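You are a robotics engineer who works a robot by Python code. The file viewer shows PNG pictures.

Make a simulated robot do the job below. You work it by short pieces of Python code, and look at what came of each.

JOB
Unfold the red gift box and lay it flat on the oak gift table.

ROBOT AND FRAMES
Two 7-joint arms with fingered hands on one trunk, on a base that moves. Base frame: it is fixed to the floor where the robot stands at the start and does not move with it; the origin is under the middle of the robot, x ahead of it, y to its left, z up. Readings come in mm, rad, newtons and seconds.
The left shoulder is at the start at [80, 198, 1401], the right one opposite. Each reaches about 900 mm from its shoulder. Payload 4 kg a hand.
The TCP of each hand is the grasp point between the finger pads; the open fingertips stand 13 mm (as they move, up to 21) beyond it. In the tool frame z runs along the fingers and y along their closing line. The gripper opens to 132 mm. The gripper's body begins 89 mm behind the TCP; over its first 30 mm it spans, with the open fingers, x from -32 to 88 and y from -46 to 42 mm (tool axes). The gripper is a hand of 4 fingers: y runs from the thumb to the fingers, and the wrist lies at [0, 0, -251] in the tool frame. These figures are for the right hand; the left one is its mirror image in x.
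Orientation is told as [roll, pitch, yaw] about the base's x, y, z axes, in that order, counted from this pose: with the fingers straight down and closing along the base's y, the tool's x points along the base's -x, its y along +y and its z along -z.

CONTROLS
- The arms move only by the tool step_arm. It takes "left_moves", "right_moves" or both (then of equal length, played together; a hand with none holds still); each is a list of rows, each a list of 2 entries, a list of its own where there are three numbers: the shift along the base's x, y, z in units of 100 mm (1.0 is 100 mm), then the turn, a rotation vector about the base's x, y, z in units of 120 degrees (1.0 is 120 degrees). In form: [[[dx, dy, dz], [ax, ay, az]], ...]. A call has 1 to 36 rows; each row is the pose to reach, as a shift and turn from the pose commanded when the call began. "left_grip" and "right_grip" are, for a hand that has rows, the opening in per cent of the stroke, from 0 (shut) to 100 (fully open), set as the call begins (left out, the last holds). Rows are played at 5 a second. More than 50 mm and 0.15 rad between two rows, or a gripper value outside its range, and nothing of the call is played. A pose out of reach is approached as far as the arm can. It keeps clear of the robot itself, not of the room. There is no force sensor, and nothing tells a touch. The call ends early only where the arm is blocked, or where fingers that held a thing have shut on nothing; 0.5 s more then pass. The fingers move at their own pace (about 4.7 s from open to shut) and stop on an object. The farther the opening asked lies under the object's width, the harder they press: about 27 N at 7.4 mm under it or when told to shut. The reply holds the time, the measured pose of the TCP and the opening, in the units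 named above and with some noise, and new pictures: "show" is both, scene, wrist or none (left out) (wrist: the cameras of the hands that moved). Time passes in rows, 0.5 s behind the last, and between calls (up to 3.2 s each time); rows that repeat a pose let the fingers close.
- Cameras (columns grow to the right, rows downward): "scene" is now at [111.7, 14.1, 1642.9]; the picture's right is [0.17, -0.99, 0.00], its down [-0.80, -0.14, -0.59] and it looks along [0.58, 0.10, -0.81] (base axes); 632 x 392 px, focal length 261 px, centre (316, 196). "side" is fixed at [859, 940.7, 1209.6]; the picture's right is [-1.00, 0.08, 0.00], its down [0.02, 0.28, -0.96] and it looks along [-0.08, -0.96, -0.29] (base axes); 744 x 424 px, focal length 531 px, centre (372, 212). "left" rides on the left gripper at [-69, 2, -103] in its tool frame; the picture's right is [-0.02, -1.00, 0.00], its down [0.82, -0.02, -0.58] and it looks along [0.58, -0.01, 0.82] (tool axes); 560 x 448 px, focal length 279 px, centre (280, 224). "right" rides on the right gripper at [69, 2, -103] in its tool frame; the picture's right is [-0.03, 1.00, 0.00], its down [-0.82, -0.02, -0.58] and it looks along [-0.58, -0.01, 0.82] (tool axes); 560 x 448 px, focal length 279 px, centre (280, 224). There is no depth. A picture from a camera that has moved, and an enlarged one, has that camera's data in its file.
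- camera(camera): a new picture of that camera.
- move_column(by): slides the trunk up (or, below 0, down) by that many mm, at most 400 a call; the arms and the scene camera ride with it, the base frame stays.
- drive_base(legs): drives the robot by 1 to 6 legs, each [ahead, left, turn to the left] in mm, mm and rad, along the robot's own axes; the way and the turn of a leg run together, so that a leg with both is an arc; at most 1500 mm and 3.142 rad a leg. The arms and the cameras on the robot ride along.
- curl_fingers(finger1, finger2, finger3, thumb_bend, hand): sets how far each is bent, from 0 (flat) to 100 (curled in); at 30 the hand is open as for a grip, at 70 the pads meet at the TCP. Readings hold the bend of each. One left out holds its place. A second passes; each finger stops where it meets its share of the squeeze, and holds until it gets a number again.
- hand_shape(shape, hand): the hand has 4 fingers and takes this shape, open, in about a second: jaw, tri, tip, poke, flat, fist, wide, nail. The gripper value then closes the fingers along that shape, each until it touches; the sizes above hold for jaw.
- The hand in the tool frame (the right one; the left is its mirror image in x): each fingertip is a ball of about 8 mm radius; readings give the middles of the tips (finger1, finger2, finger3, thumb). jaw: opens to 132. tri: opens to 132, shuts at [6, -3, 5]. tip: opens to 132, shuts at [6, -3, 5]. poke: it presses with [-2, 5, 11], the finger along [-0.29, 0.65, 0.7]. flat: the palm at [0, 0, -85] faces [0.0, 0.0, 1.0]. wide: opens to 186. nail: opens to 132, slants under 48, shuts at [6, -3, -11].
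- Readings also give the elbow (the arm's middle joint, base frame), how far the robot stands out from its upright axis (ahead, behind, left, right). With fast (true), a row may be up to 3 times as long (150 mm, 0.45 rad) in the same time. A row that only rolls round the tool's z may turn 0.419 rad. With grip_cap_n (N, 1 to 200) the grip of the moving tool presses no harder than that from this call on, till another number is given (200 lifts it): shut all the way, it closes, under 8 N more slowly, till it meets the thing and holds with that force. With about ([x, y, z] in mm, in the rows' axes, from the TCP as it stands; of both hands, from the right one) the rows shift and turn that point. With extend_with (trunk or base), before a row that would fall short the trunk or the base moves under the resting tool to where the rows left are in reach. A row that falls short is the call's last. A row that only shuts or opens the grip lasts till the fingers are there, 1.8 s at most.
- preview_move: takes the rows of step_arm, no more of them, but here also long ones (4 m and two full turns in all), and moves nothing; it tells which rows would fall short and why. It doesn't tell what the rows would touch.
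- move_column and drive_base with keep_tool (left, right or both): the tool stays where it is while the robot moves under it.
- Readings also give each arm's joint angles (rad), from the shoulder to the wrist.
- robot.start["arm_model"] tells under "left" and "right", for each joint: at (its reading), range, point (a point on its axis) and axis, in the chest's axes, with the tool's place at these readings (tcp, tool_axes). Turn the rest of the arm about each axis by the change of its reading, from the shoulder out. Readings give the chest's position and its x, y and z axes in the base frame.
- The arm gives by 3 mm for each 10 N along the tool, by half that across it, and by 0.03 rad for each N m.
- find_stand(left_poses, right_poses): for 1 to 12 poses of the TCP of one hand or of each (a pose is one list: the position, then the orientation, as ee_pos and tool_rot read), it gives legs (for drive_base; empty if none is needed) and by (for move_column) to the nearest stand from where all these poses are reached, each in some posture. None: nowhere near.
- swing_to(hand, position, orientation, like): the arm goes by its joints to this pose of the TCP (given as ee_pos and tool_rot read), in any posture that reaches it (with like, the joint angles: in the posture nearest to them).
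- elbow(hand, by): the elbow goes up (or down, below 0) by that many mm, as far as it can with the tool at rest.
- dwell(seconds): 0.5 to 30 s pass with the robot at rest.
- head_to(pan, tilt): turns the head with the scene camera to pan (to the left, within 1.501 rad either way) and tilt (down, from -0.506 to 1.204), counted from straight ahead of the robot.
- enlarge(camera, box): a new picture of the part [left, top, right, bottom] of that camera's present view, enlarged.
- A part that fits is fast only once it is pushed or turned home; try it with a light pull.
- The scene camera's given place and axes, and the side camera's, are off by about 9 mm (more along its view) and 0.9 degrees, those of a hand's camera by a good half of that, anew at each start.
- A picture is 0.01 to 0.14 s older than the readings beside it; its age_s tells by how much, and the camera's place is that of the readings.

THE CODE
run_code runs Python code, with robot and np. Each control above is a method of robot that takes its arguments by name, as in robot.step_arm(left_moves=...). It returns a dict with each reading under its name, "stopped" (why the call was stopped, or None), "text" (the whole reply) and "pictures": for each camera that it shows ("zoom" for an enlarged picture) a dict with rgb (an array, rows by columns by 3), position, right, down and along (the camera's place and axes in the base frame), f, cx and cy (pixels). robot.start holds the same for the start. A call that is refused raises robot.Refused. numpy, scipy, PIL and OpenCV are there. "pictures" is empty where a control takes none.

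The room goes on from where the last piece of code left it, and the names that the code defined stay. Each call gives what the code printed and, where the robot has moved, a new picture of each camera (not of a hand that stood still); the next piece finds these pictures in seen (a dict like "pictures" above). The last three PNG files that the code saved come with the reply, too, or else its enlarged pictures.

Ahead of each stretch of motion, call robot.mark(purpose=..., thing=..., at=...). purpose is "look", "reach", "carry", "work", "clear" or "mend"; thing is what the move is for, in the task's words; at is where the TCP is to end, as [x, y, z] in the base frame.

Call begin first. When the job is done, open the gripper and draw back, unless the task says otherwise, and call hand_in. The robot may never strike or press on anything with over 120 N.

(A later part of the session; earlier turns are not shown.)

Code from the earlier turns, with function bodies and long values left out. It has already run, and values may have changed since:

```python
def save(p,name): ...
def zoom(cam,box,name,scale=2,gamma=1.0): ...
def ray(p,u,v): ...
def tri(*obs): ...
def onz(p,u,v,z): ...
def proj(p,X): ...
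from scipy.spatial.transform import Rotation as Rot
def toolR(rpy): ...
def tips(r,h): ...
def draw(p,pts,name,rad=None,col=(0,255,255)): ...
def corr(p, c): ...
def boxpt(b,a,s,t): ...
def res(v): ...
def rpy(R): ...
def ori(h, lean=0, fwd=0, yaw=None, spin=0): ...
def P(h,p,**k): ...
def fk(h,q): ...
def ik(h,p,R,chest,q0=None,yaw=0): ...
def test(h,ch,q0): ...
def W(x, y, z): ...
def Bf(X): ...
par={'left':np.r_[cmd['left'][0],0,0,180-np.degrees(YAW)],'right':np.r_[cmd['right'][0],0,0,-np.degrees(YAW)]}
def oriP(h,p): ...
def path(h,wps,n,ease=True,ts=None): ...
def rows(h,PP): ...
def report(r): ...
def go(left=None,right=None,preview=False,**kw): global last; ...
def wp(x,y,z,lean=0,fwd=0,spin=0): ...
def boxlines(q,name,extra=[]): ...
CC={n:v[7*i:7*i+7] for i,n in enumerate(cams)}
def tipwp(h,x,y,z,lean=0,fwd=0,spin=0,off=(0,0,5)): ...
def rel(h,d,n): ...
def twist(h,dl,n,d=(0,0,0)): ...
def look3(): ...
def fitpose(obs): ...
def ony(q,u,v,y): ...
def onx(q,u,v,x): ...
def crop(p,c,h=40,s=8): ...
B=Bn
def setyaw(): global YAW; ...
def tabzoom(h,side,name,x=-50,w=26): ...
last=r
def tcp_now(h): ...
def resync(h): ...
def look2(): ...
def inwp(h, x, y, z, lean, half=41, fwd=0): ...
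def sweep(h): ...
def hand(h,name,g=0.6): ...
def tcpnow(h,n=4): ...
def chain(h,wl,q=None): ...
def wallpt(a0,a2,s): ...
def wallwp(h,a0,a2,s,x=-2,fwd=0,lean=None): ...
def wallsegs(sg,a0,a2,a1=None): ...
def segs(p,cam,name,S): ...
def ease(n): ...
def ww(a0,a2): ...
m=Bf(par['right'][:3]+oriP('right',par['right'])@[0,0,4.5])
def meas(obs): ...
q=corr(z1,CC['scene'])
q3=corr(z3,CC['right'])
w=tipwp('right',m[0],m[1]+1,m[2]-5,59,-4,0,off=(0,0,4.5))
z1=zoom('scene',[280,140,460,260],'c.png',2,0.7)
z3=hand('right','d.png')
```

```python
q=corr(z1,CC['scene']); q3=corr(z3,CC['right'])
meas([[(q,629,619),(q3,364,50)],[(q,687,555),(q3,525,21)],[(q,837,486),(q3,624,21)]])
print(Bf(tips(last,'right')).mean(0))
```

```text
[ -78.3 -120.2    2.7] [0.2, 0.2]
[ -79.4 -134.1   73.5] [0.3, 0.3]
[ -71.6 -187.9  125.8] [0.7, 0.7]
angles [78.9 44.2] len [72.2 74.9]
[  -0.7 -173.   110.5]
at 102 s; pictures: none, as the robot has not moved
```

```python
m=Bf(par['right'][:3]+oriP('right',par['right'])@[0,0,4.5])
w=tipwp('right',m[0],m[1]+0.4,m[2]-4.3,64,-8,0,off=(0,0,4.5))
p1=path('right',[w],3)
def laydown(h,w0,th0,y0=120.5,n=14,half1=28,topen=1.4,rho1=116,zend=7.0,Lend=-4,x=0):
    sg=1 if h=='left' else -1; out=[]
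    for i,u in enumerate(ease(n)):
        half=9.2+(half1-9.2)*min(1,(0.2*(i+1)+0.15)/topen)
        th=np.radians(th0*(1-u)); rho=119+(rho1-119)*u+5*np.sin(np.pi*u); off=9.2+(zend-1.15-9.2)*u**3
        y=y0+rho*np.cos(th)-off*np.sin(th); z=1.15+rho*np.sin(th)+off*np.cos(th)
        out.append(inwp(h,x,sg*y,z,w0[3]+(Lend-w0[3])*u,half=half,fwd=w0[4]*(1-u)))
    return np.array(out)
p2=laydown('right',w,62)
for p_ in np.r_[p1,p2]: print(Bf(p_[:3]),p_[3:])
t=robot.preview_move(right_moves=rows('right',np.r_[p1,p2]))['text']; print(t)
```

```text
[   1.2 -175.9  108.6] [60.5 -5.2  0. ]
[   1.3 -175.8  106.7] [62.5 -6.8  0. ]
[   1.4 -175.8  105.3] [64. -8.  0.]
[   0.7 -184.9   98.8] [60.9 -7.6  0. ]
[   0.6 -193.7   94.5] [57.1 -7.2  0. ]
[   0.6 -204.    89.4] [52.6 -6.7  0. ]
[   0.5 -215.3   83.6] [47.6 -6.1  0. ]
[   0.5 -227.1   76.8] [42.  -5.4  0. ]
[   0.4 -238.7   69.3] [36.1 -4.7  0. ]
[   0.3 -247.7   62.1] [30. -4.  0.]
[   0.3 -254.6   54.5] [23.9 -3.3  0. ]
[   0.2 -259.7   46.5] [18.  -2.6  0. ]
[   0.2 -263.    38.6] [12.4 -1.9  0. ]
[   0.1 -264.7   31.1] [ 7.4 -1.3  0. ]
[   0.1 -265.1   24.3] [ 2.9 -0.8  0. ]
[   0.  -264.8   18.6] [-0.9 -0.4  0. ]
[   0.  -264.1   13.9] [-4. -0.  0.]
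every row is in reach
right fingertips at the last pose, as now bent (base frame): [[572.0, -149.0, 831.0], [608.0, -149.0, 831.0], [608.0, -161.0, 833.0], [572.0, -161.0, 832.0]]
at 102 s; pictures: scene, side
```

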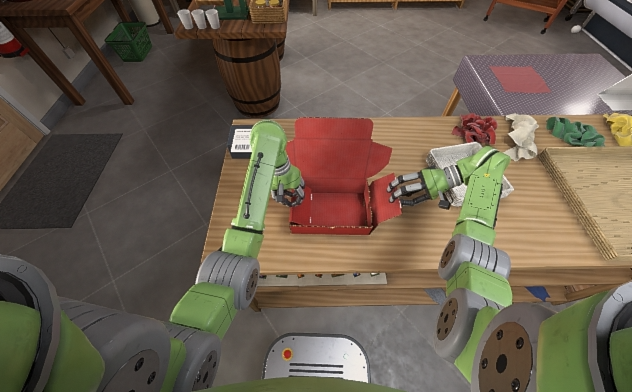

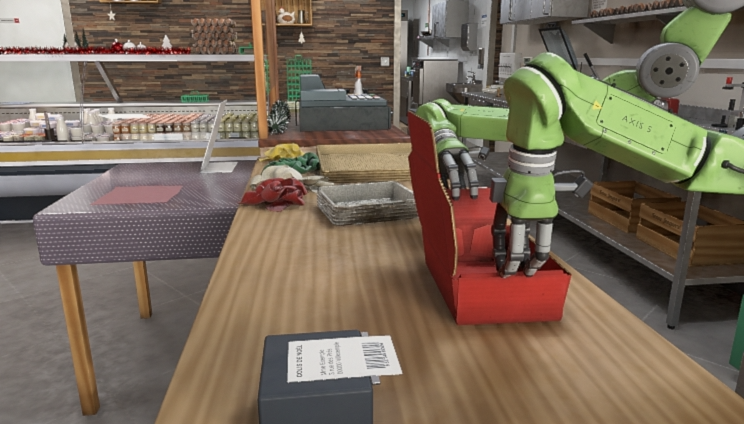

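```python
r=go(None,p1)
z1=zoom('scene',[280,140,460,260],'a.png',2,0.7); z3=hand('right','b.png')
robot.mark(purpose='work',thing='right side wall of the red gift box (lay it flat)',at=[float(v) for v in p2[-1][:3]])
r=go(None,p2,right_grip=30)
z1b=zoom('scene',[270,120,470,260],'c.png',2,0.7)
```

```text
stopped: None t 103.0
left box [ -2.8 123.9  85.9] err [2.1 1.5 2. ] roterr(deg) [-0.1 -0.3  0.2] open 0.0 bend [71.0, 71.0, 70.0, 70.0]
   tips [[-21.0, 117.1, 84.1], [15.4, 116.6, 82.4], [15.3, 130.7, 80.0], [-22.1, 128.6, 80.3]]
right box [   0.1 -178.7  107.8] err [-1.4 -2.9  2.5] roterr(deg) [ 0.1 -0.3 -0.5] open 1.1 bend [71.0, 71.0, 72.0, 71.0]
   tips [[-17.9, -174.0, 113.1], [17.8, -171.1, 112.4], [16.9, -177.1, 100.7], [-18.3, -179.4, 102.5]]
stopped: None t 106.3
left box [ -3.5 124.   86.5] err [1.4 1.6 2.6] roterr(deg) [-0.2 -0.5  0.1] open 0.0 bend [71.0, 71.0, 70.0, 70.0]
   tips [[-21.7, 117.2, 84.7], [14.7, 116.7, 83.1], [14.7, 130.7, 80.7], [-22.7, 128.7, 80.8]]
right box [  -1.7 -263.4   18.7] err [-1.7  0.7  4.8] roterr(deg) [ 0.3 -0.1 -0.1] open 40.0 bend [59.0, 59.0, 58.0, 58.0]
   tips [[-19.9, -236.2, 11.9], [16.3, -237.0, 12.0], [16.2, -291.5, 15.9], [-19.8, -290.8, 15.5]]
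at 106 s; pictures: scene, right, side, a.png, b.png, c.png
```

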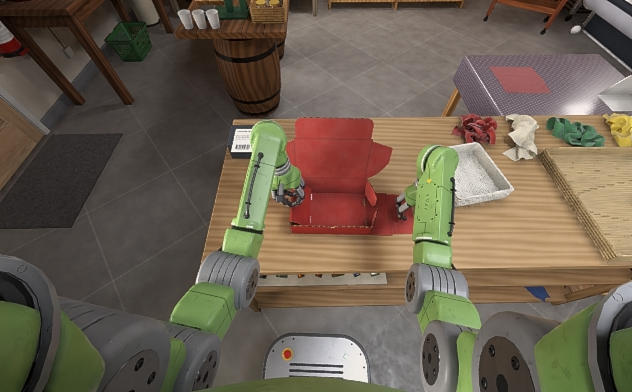

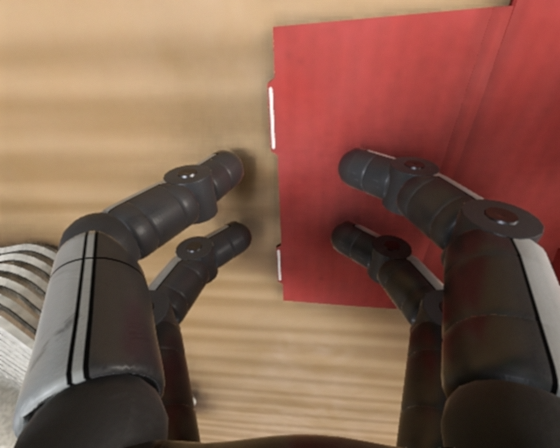

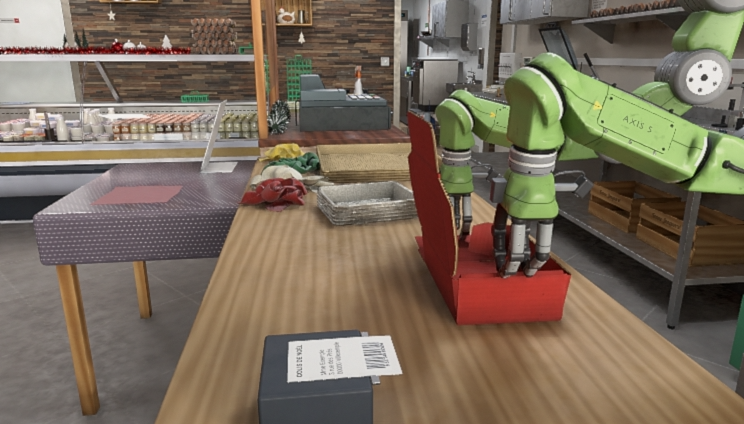

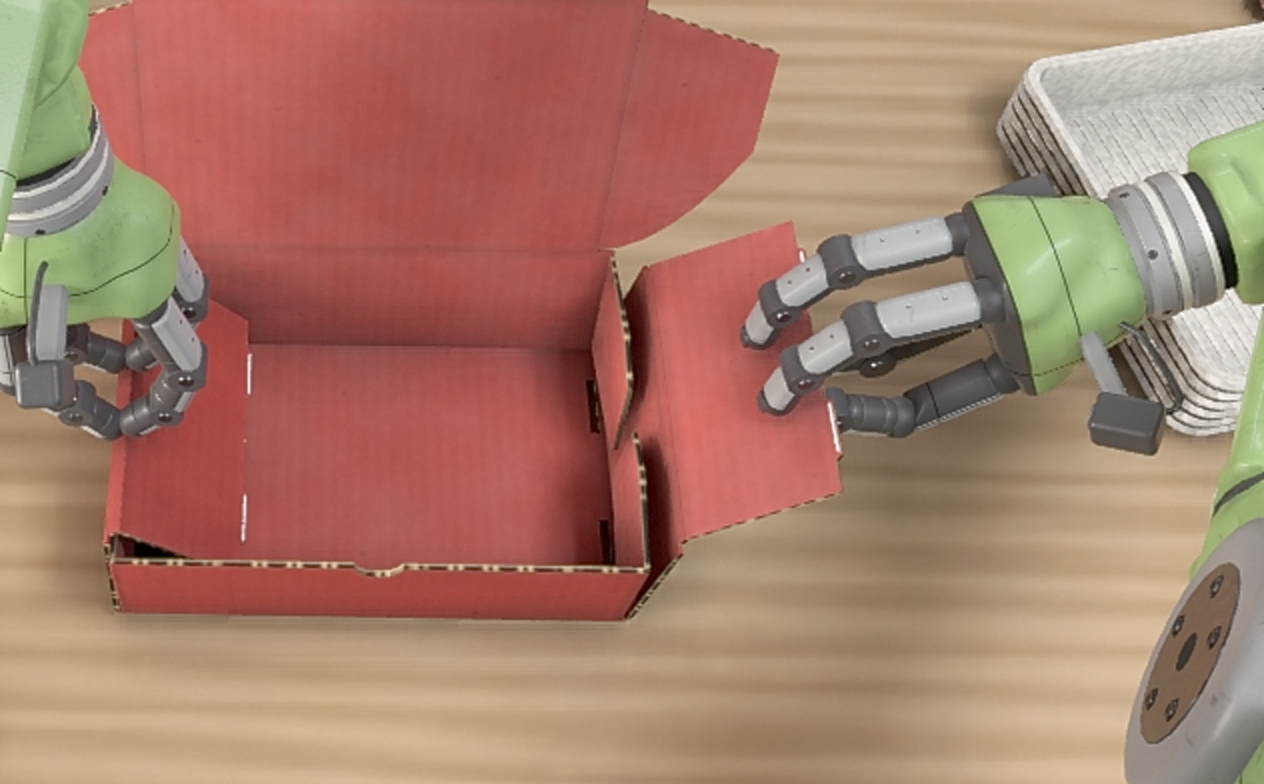

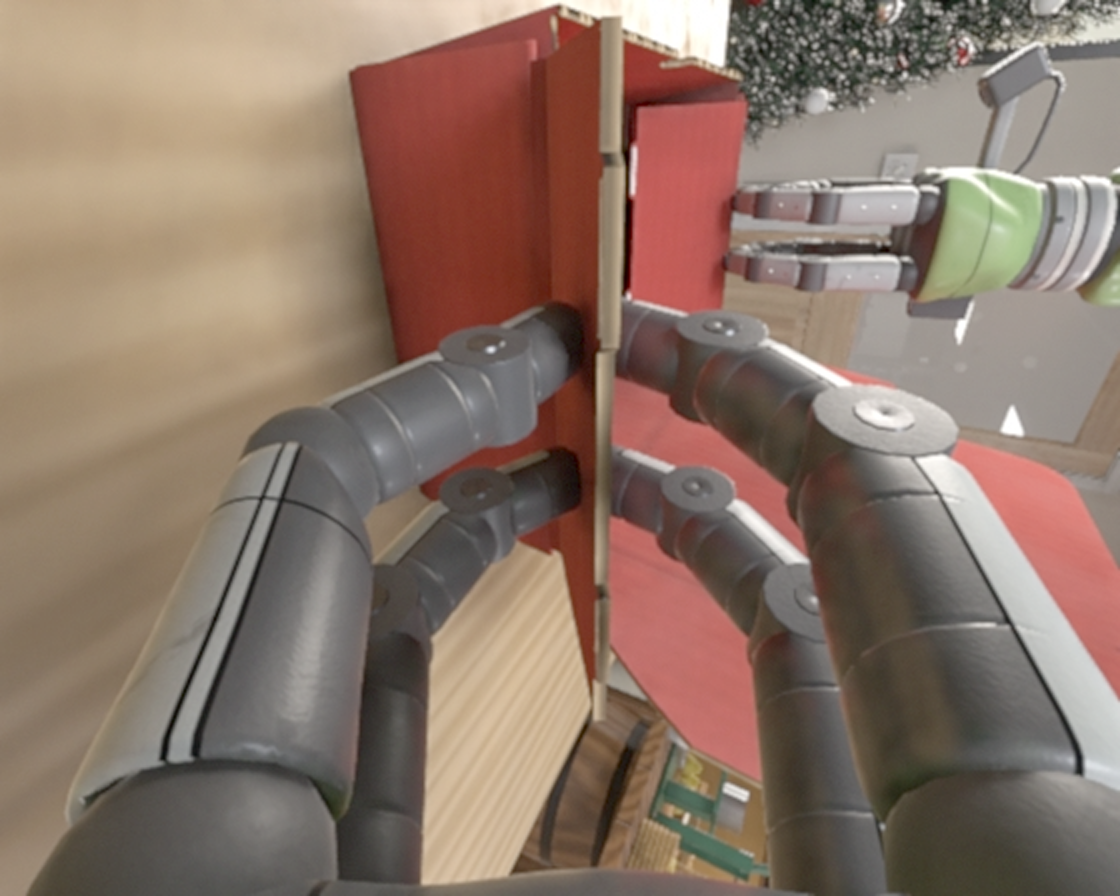

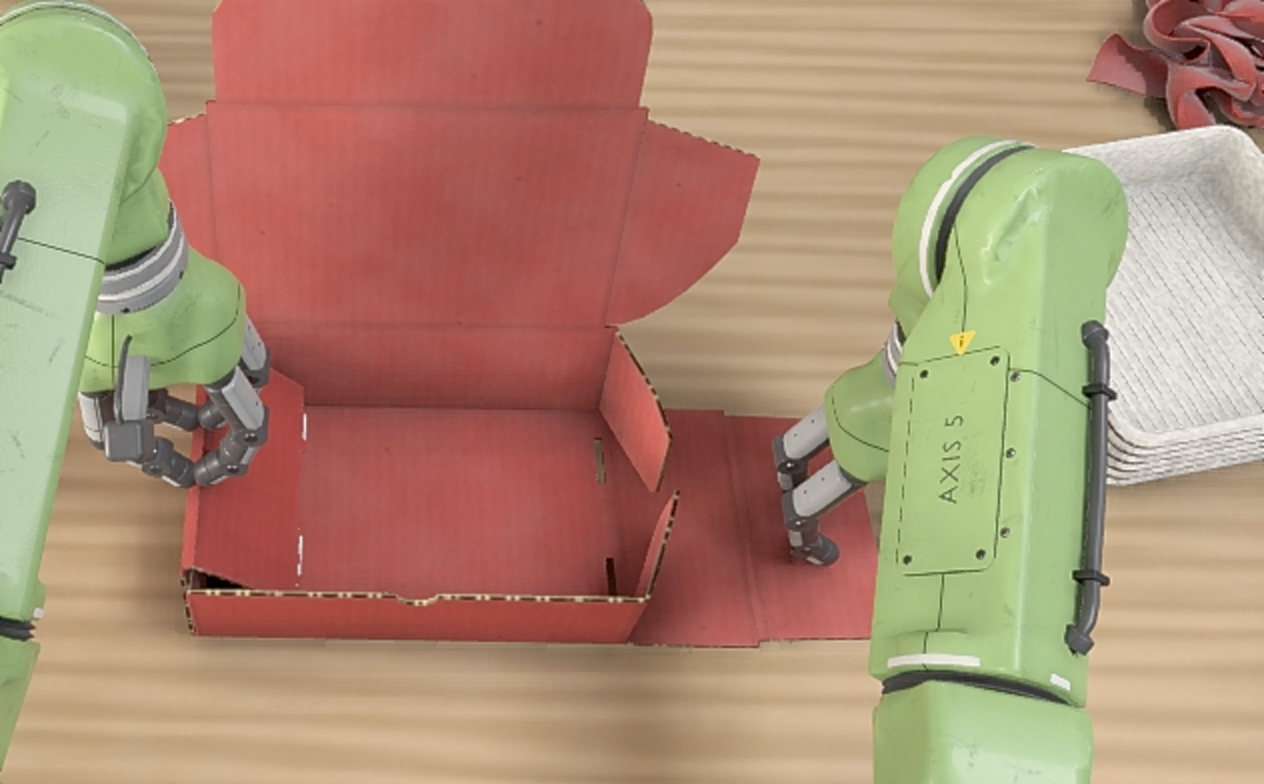

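```python
q=corr(z1,CC['scene']); q3=corr(z3,CC['right'])
meas([[(q,630,618),(q3,352,70)],[(q,682,553),(q3,533,40)],[(q,840,493),(q3,611,18)]])
z1=zoom('scene',[280,140,420,245],'a.png',2,0.7); z2=zoom('side',[400,190,600,330],'b.png',2,0.6)
```

```text
[ -77.3 -120.8    2.3] [0.1, 0.1]
[ -78.2 -131.8   73.8] [0.2, 0.2]
[ -70.5 -191.   118.7] [0.6, 0.6]
angles [81.2 37.2] len [72.4 74.2]
at 106 s; pictures: a.png, b.png
```

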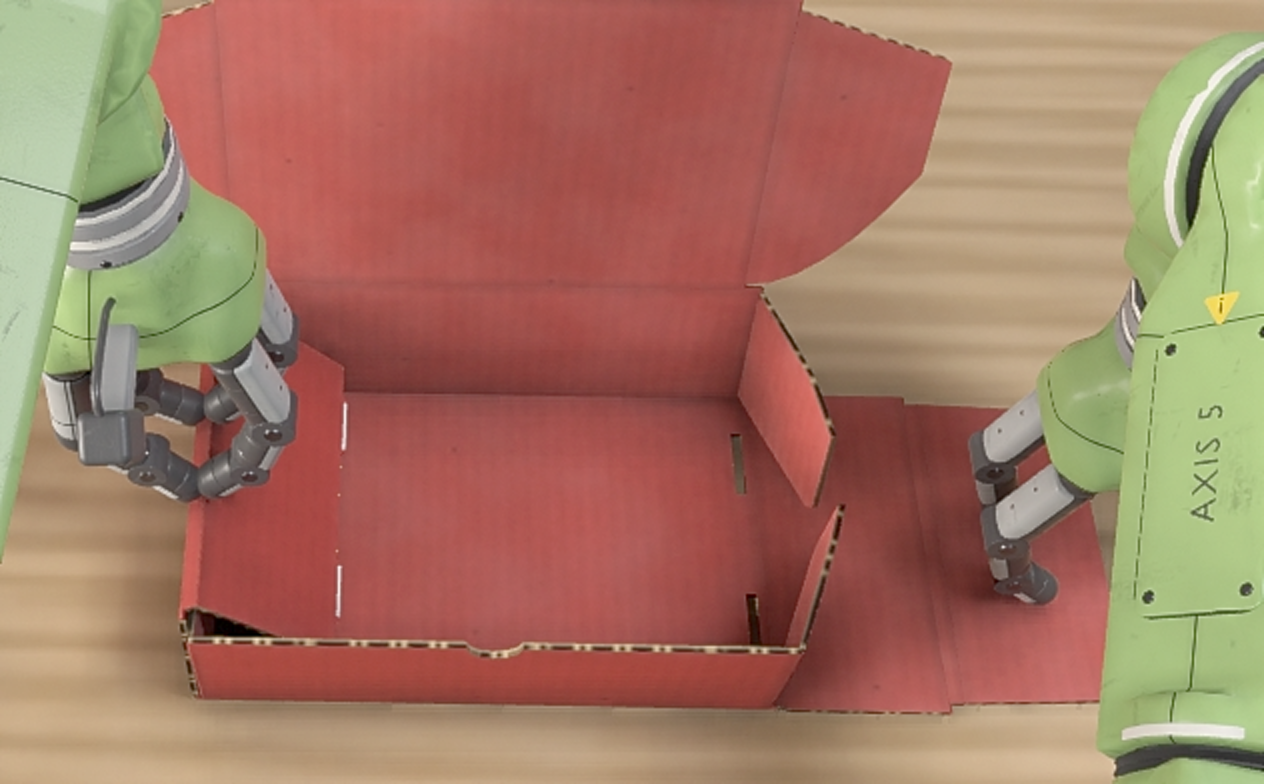

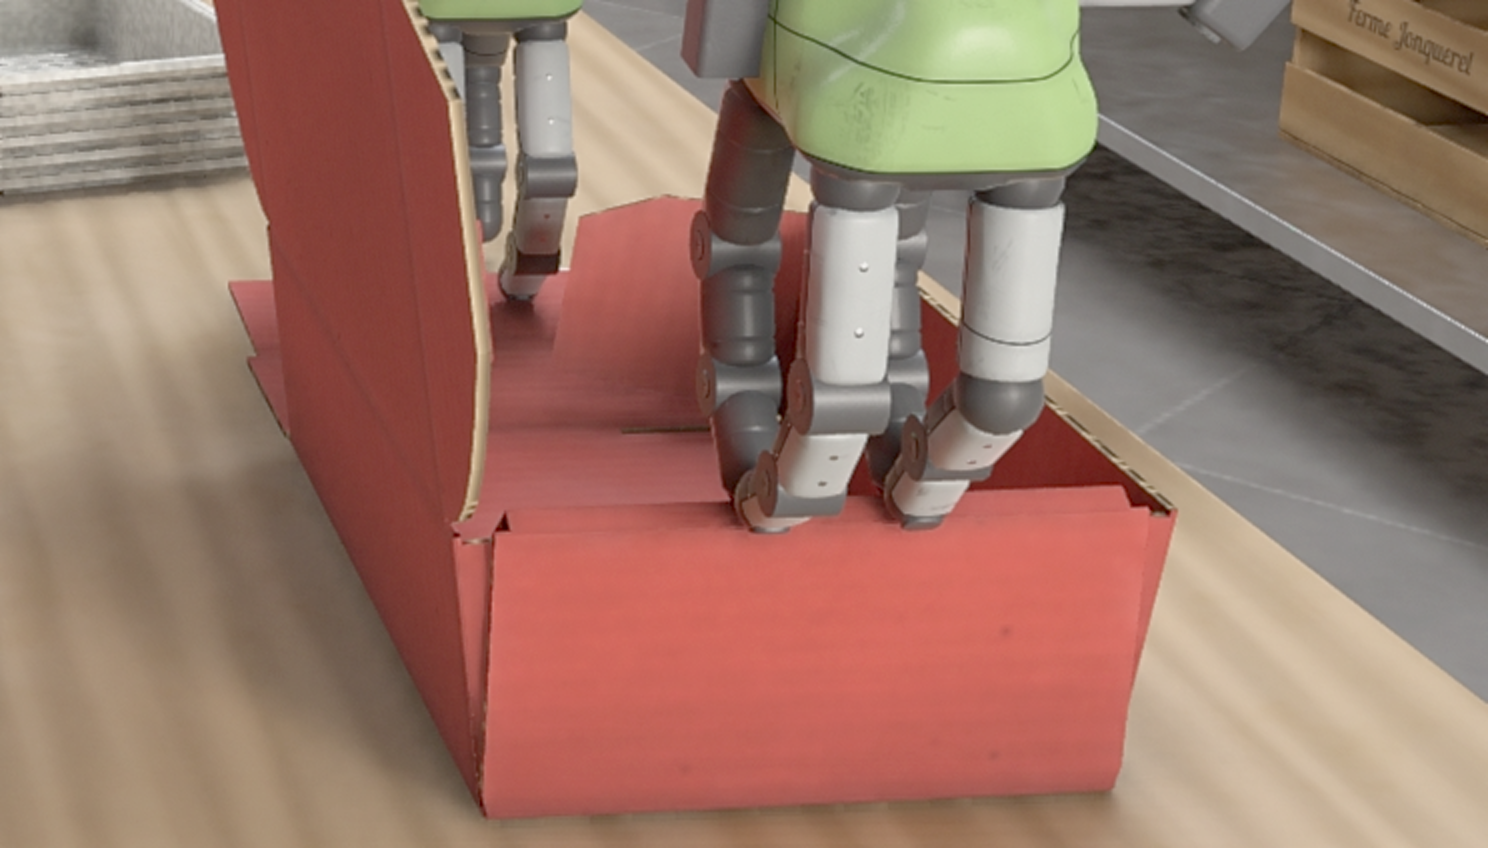

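```python
b=fitpose([('side',z2,(80,124.5,0),(483,819)),('side',z2,(-80,124.5,0),(1114,791)),('side',z2,(80,-194,1),(247,360)),('scene',z1,(-80,123.5,0),(195,697)),('scene',z1,(-80,-121.5,1),(777,708)),('scene',z1,(-80,-194,1),(950,713)),('scene',z1,(80,-194,2),(903,398)),('scene',z1,(78,-119,2),(739,396))])
B[[0,1,3]]=b; setyaw()
q=corr(z1,CC['scene']); q2=corr(z2,CC['side'])
for nm,o in[('ear tip',[(q,841,505),(q2,580,215)]),('ear kink',[(q,830,565),(q2,665,196)]),('fl',[(q,190,640),(q2,1175,511)])]:
    X,e=tri(*o); print(nm,Bf(X),e)
def Rx(a): return Rot.from_euler('x',a,degrees=True).as_matrix()
def Ry(a): return Rot.from_euler('y',a,degrees=True).as_matrix()
def wallX(fb,ang,u,y,off=0):
    # point on front (fb=-1) / back (+1) wall plane: u up the wall, y along, off toward the inside; ang = fold angle from flat
    a=np.radians(ang); return np.array([fb*(79+u*np.cos(a)-off*np.sin(a)),y,1.15+u*np.sin(a)+off*np.cos(a)])
def earX(fb,sg,wang,eang,r,u,off=0):
    e=np.radians(eang); return wallX(fb,wang,u,sg*(120+r*np.cos(e)-off*np.sin(e)),r*np.sin(e)+off*np.cos(e))
EAR=[(0,2),(52,2),(74,9),(74,62),(52,69),(0,69)]
FLAP=[(117,74),(135,79),(150,92),(165,116),(176,150),(176,197),(119,222)]
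def model(s):
    P={}
    P['floor']=[(-79,-122,1.15),(79,-122,1.15),(79,122,1.15),(-79,122,1.15)]
    P['front']=[wallX(-1,s['f'],u,y) for u,y in[(0,-120),(71,-120),(71,120),(0,120)]]
    P['back']=[wallX(1,s['b'],u,y) for u,y in[(0,-120),(290,-115),(290,115),(0,120)]]
    for sg,n in((1,'l'),(-1,'r')):
        P['fe'+n]=[earX(-1,sg,s['f'],s['fe'+n],r,u) for r,u in EAR]
        P['be'+n]=[earX(1,sg,s['b'],s['be'+n],r,u) for r,u in EAR]
        P['flap'+n]=[wallX(1,s['b'],u,sg*y) for y,u in FLAP]
        a0,a2=s['w'+n]; C=[np.array([122,1.15])]
        for L,a in zip((71.5,6.7,69.5),(a0,(a0+a2)/2,a2)): C.append(C[-1]+L*np.array([np.cos(np.radians(a)),np.sin(np.radians(a))]))
        for i,(k,wx) in enumerate((('o',80),('s',75),('i',74.5))):
            P[k+n]=[(-wx,sg*C[i][0],C[i][1]),(wx,sg*C[i][0],C[i][1]),(wx,sg*C[i+1][0],C[i+1][1]),(-wx,sg*C[i+1][0],C[i+1][1])]
    return {k:np.array(v,float) for k,v in P.items()}
def msegs(s): return [(v[i],v[(i+1)%len(v)]) for v in model(s).values() for i in range(len(v))]
st=dict(f=85,b=81,fel=90,bel=90,fer=70,ber=70,wl=(88,222),wr=(0,0))
segs(z1,'scene','a.png',msegs(st)); segs(z2,'side','b.png',msegs(st))
```

```text
pose [592.9 111.9] 0.4056477477563121 res [-0.7 -0.7  0.3 -0.8  1.3 -0.   1.5  0.3 -0.6 -0.  -1.  -0.7 -1.1 -0.7  0.6  0.6]
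ear tip [ -16.7 -143.9   64.8] [0.9, 0.9]
ear kink [ -44.8 -136.8   70.5] [4.3, 4.3]
fl [-89.2 120.4  72. ] [0.3, 0.3]
at 106 s; pictures: a.png, b.png
```

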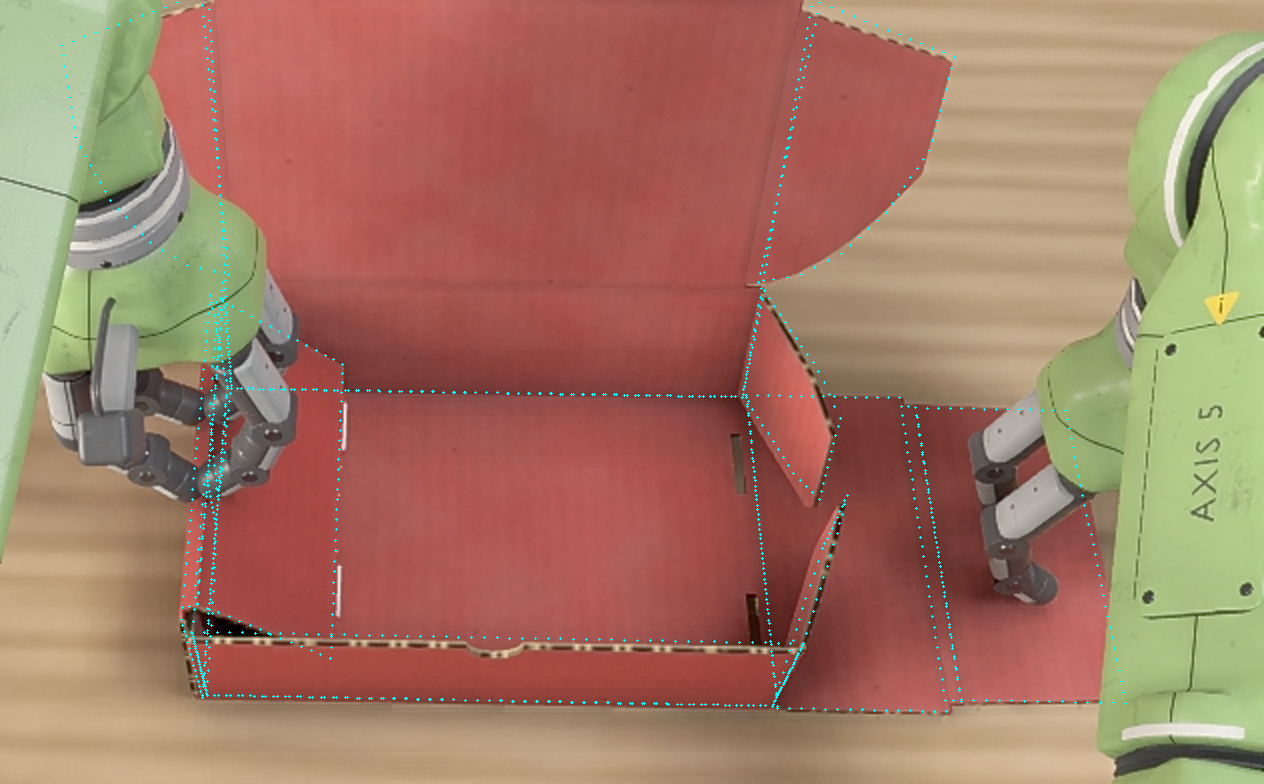

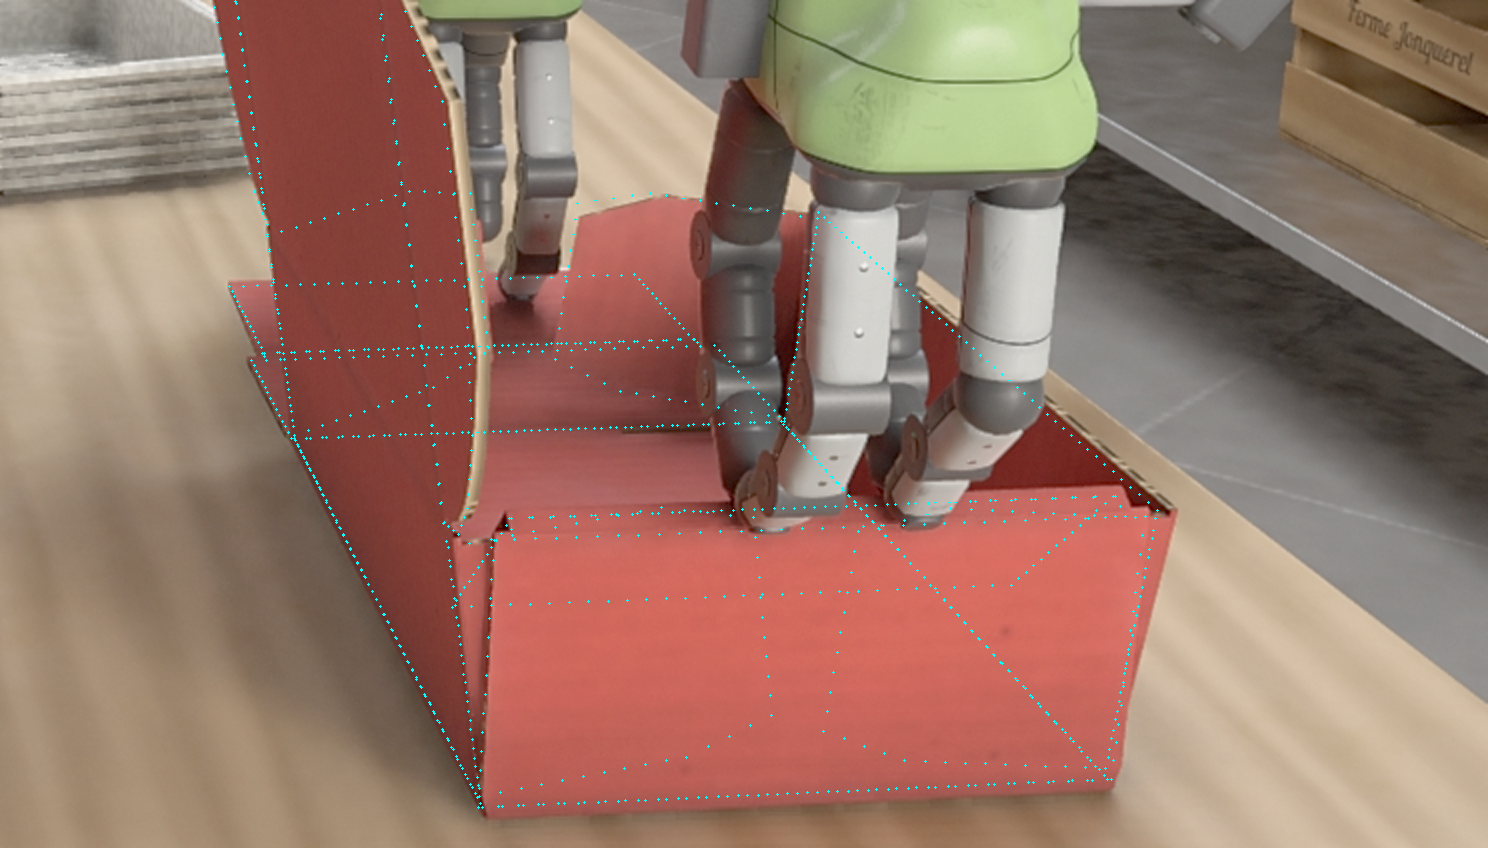

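```python
EAR=[(0,2),(46,2),(72,10),(72,58),(46,67),(0,69)]
st.update(f=83.5,b=82)
def spheres(h,half):
    S=[]; cs=1 if h=='right' else -1
    K=np.array([35,-100.]); T=np.array([half,5.]); d=np.linalg.norm(T-K); L1,L2=60.4,64.4
    a=(L1**2-L2**2+d*d)/(2*d); e=(T-K)/d; n=np.array([e[1],-e[0]]); Pp=K+a*e+np.sqrt(max(0,L1**2-a*a))*n
    for sx in(-1,1):
        for sy in(-1,1):
            nm=('in' if sy>0 else 'out')+('F' if sx*cs>0 else 'R')
            for t in np.linspace(0,1,14): p=T+(Pp-T)*t; S.append((sx*18,sy*p[0],p[1],8+3*t,nm))
            for t in np.linspace(.2,1,5): p=Pp+(K-Pp)*t; S.append((sx*20,sy*p[0],p[1],12,nm))
    for x in(-22,0,22):
        for y in(-32,-11,11,32):
            for z in(-99,-125): S.append((x,y,z,15,'palm'))
    for z in(-150,-180): S.append((0,0,z,42,'wrist'))
    for z in(-215,-255): S.append((0,0,z,54,'wrist'))
    S+=[(cs*74,0,-112,19,'cam'),(cs*50,0,-125,10,'cam'),(-cs*48,0,-122,18,'aux')]
    return np.array([s[:3] for s in S],float),np.array([s[3] for s in S]),[s[4] for s in S]
def polydist(X,V):
    n=np.cross(V[1]-V[0],V[-1]-V[0]); n/=np.linalg.norm(n); dn=(X-V[0])@n; ins=np.ones(len(X),bool); de=np.full(len(X),1e9)
    c=V.mean(0)
    for i in range(len(V)):
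        a,b=V[i],V[(i+1)%len(V)]; m=np.cross(n,b-a); m*=np.sign(m@(c-a)); ins&=((X-a)@m>=0)
        t=np.clip((X-a)@(b-a)/((b-a)@(b-a)),0,1); de=np.minimum(de,np.linalg.norm(X-a-t[:,None]*(b-a),axis=1))
    return np.where(ins,np.abs(dn),de)
def handpts(h,w,half):
    C,Rr,N=spheres(h,half); return Bf(w[:3]+C@oriP(h,w).T),Rr,N
def clear(h,w,half,s,lim=14):
    X,Rr,N=handpts(h,w,half); out=[]
    for k,V in model(s).items():
        d=polydist(X,V)-Rr-1.15; i=d.argmin()
        if d[i]<lim: out.append(f'{k}:{N[i]} {d[i]:.0f}')
    d=X[:,2]-Rr; i=d.argmin()
    if d[i]<lim: out.append(f'table:{N[i]} {d[i]:.0f}')
    return ', '.join(out)
def earwp(h,fb,e,r,u,lean,fwd,spin,half=28,wang=None,off=9.2):
    sg=1 if h=='left' else -1; cs=1 if h=='right' else -1
    wang=st['f' if fb<0 else 'b'] if wang is None else wang
    return tipwp(h,*earX(fb,sg,wang,e,r,u,off),lean,fwd,spin,off=(-fb*cs*18,half,5))
st['wr']=(9,5)
WA=[wp(-6,-250,62,-2),wp(-14,-195,102,0),wp(-19,-152,92,0),earwp('right',-1,74,45,47,0,0,0)]+[earwp('right',-1,e,48,43,0,0,s) for e,s in[(50,-3),(25,-8),(0,-14),(-22,-18)]]
for w,e in zip(WA,[70,70,70,70,50,25,0,-22]): print(Bf(w[:3]),w[3:],clear('right',w,28,dict(st,fer=e)))
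pa=path('right',WA,18,ts=np.cumsum([2,2.2,2,2.2,1.6,1.4,1.4,1.3])/14.1)
for w in pa: print(Bf(w[:3]),w[3:],clear('right',w,28,st))
go(None,pa,preview=True)
```

```text
[  -6. -250.   62.] [-2.  0.  0.] 
[ -14. -195.  102.] [0. 0. 0.] 
[ -19. -152.   92.] [0. 0. 0.] fer:inF 11
[ -20.8 -151.6   58. ] [0. 0. 0.] fer:inF 3
[ -24.9 -172.7   53.7] [ 0.  0. -3.] fer:inF 0, ber:inR 14
[ -41.5 -189.8   52.1] [ 0.  0. -8.] fer:inF 0
[ -64.  -199.5   49.9] [  0.   0. -14.] fer:inF 0
[ -84.8 -200.1   47.8] [  0.   0. -18.] front:inF 12, fer:inF -0
[  -3.4 -265.6   26.5] [-3.5  0.  -0.2] ir:inR -6, table:inF 12
[  -4.2 -261.1   40.8] [-2.9  0.  -0.1] ir:inR 9
[  -5.4 -253.6   56. ] [-2.3  0.  -0. ] 
[  -7.3 -241.8   72.6] [-1.5  0.   0. ] 
[ -10.5 -219.9   91.7] [-0.5  0.   0. ] 
[ -13.9 -195.7  102. ] [-0.  0.  0.] 
[ -16.7 -170.4   99.4] [0. 0. 0.] 
[ -18.8 -152.4   93. ] [0. 0. 0.] fer:inF 11
[ -19.8 -151.7   79.2] [0. 0. 0.] fer:inF 4
[ -20.4 -151.6   61.3] [0. 0. 0.] fer:inF 3
[ -21.8 -156.4   55.9] [ 0.   0.  -0.6] fer:inF -2
[ -24.7 -171.8   53.8] [ 0.   0.  -2.8] fer:inF -9, ber:inR 13
[ -33.1 -183.4   52.8] [ 0.   0.  -5.7] fer:inF -9
[ -44.9 -192.    51.8] [ 0.  0. -9.] fer:inR -3
[ -57.1 -198.    50.6] [  0.    0.  -12.3] fer:inR 3
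[ -68.  -199.7   49.5] [  0.    0.  -14.9] fer:inR 6
[ -77.2 -200.1   48.6] [  0.    0.  -16.7] fer:inR 8
[ -84.8 -200.1   47.8] [  0.   0. -18.] front:inF 12, fer:inR 9
every row is in reach
right fingertips at the last pose, as now bent (base frame): [[499.0, -58.0, 865.0], [533.0, -69.0, 865.0], [517.0, -121.0, 865.0], [482.0, -110.0, 865.0]]
at 106 s; pictures: scene, side
```

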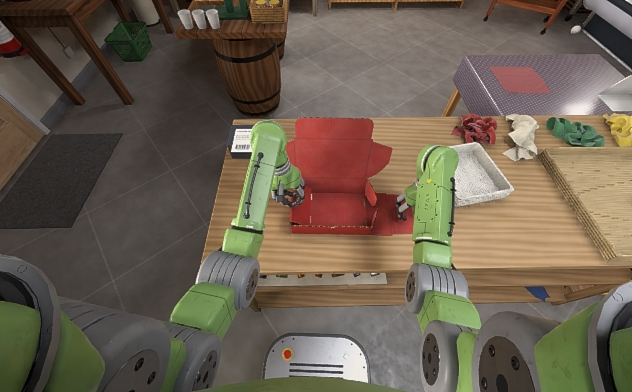

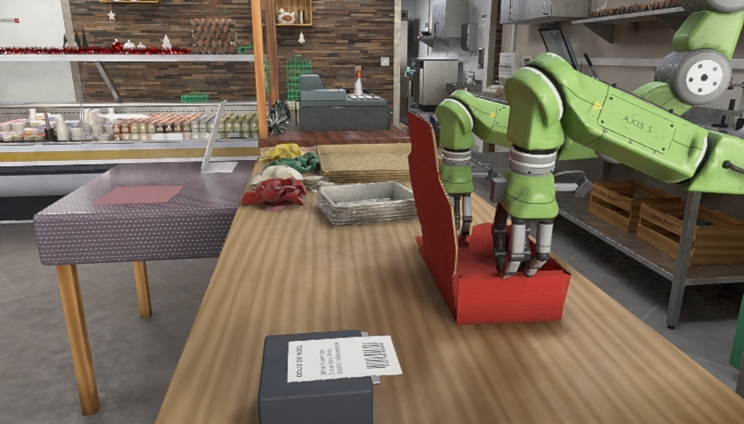

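```python
WA=[wp(-6,-250,62,-2),wp(-14,-192,104,0),wp(-19,-148,94,0),earwp('right',-1,80,45,47,0,0,0)]+[earwp('right',-1,e,48,43,0,0,s) for e,s in[(50,-3),(25,-8),(0,-14),(-22,-18)]]
pa=path('right',WA,18,ts=np.cumsum([2,2.2,2,2.2,1.7,1.4,1.4,1.3])/14.2)
robot.mark(purpose='work',thing='right front ear of the red gift box (unfold it)',at=[float(v) for v in pa[-1][:3]])
r=go(None,pa)
z1=zoom('scene',[280,140,460,260],'a.png',2,0.7); z2=zoom('side',[400,190,600,330],'b.png',2,0.6); z3=hand('right','c.png')
s_=dict(st,fer=-22)
segs(z1,'scene','a.png',msegs(s_)); segs(z2,'side','b.png',msegs(s_)); segs(z3,'right','c.png',msegs(s_))
```

```text
stopped: None t 110.9
left box [ -4.1 120.8  86.4] err [1.5 1.5 2.5] roterr(deg) [-0.1 -0.3  0.1] open 0.0 bend [71.0, 71.0, 70.0, 70.0]
   tips [[-22.4, 114.1, 84.6], [14.0, 113.4, 82.9], [14.0, 127.4, 80.5], [-23.4, 125.6, 80.8]]
right box [ -84.8 -200.4   46.4] err [-0.  -0.3 -1.4] roterr(deg) [-0.2  0.3  0. ] open 39.9 bend [58.0, 58.0, 58.0, 58.0]
   tips [[-93.1, -169.0, 41.1], [-59.4, -180.5, 41.2], [-76.3, -232.5, 41.9], [-110.4, -220.8, 41.6]]
at 111 s; pictures: scene, right, side, a.png, b.png, c.png
```

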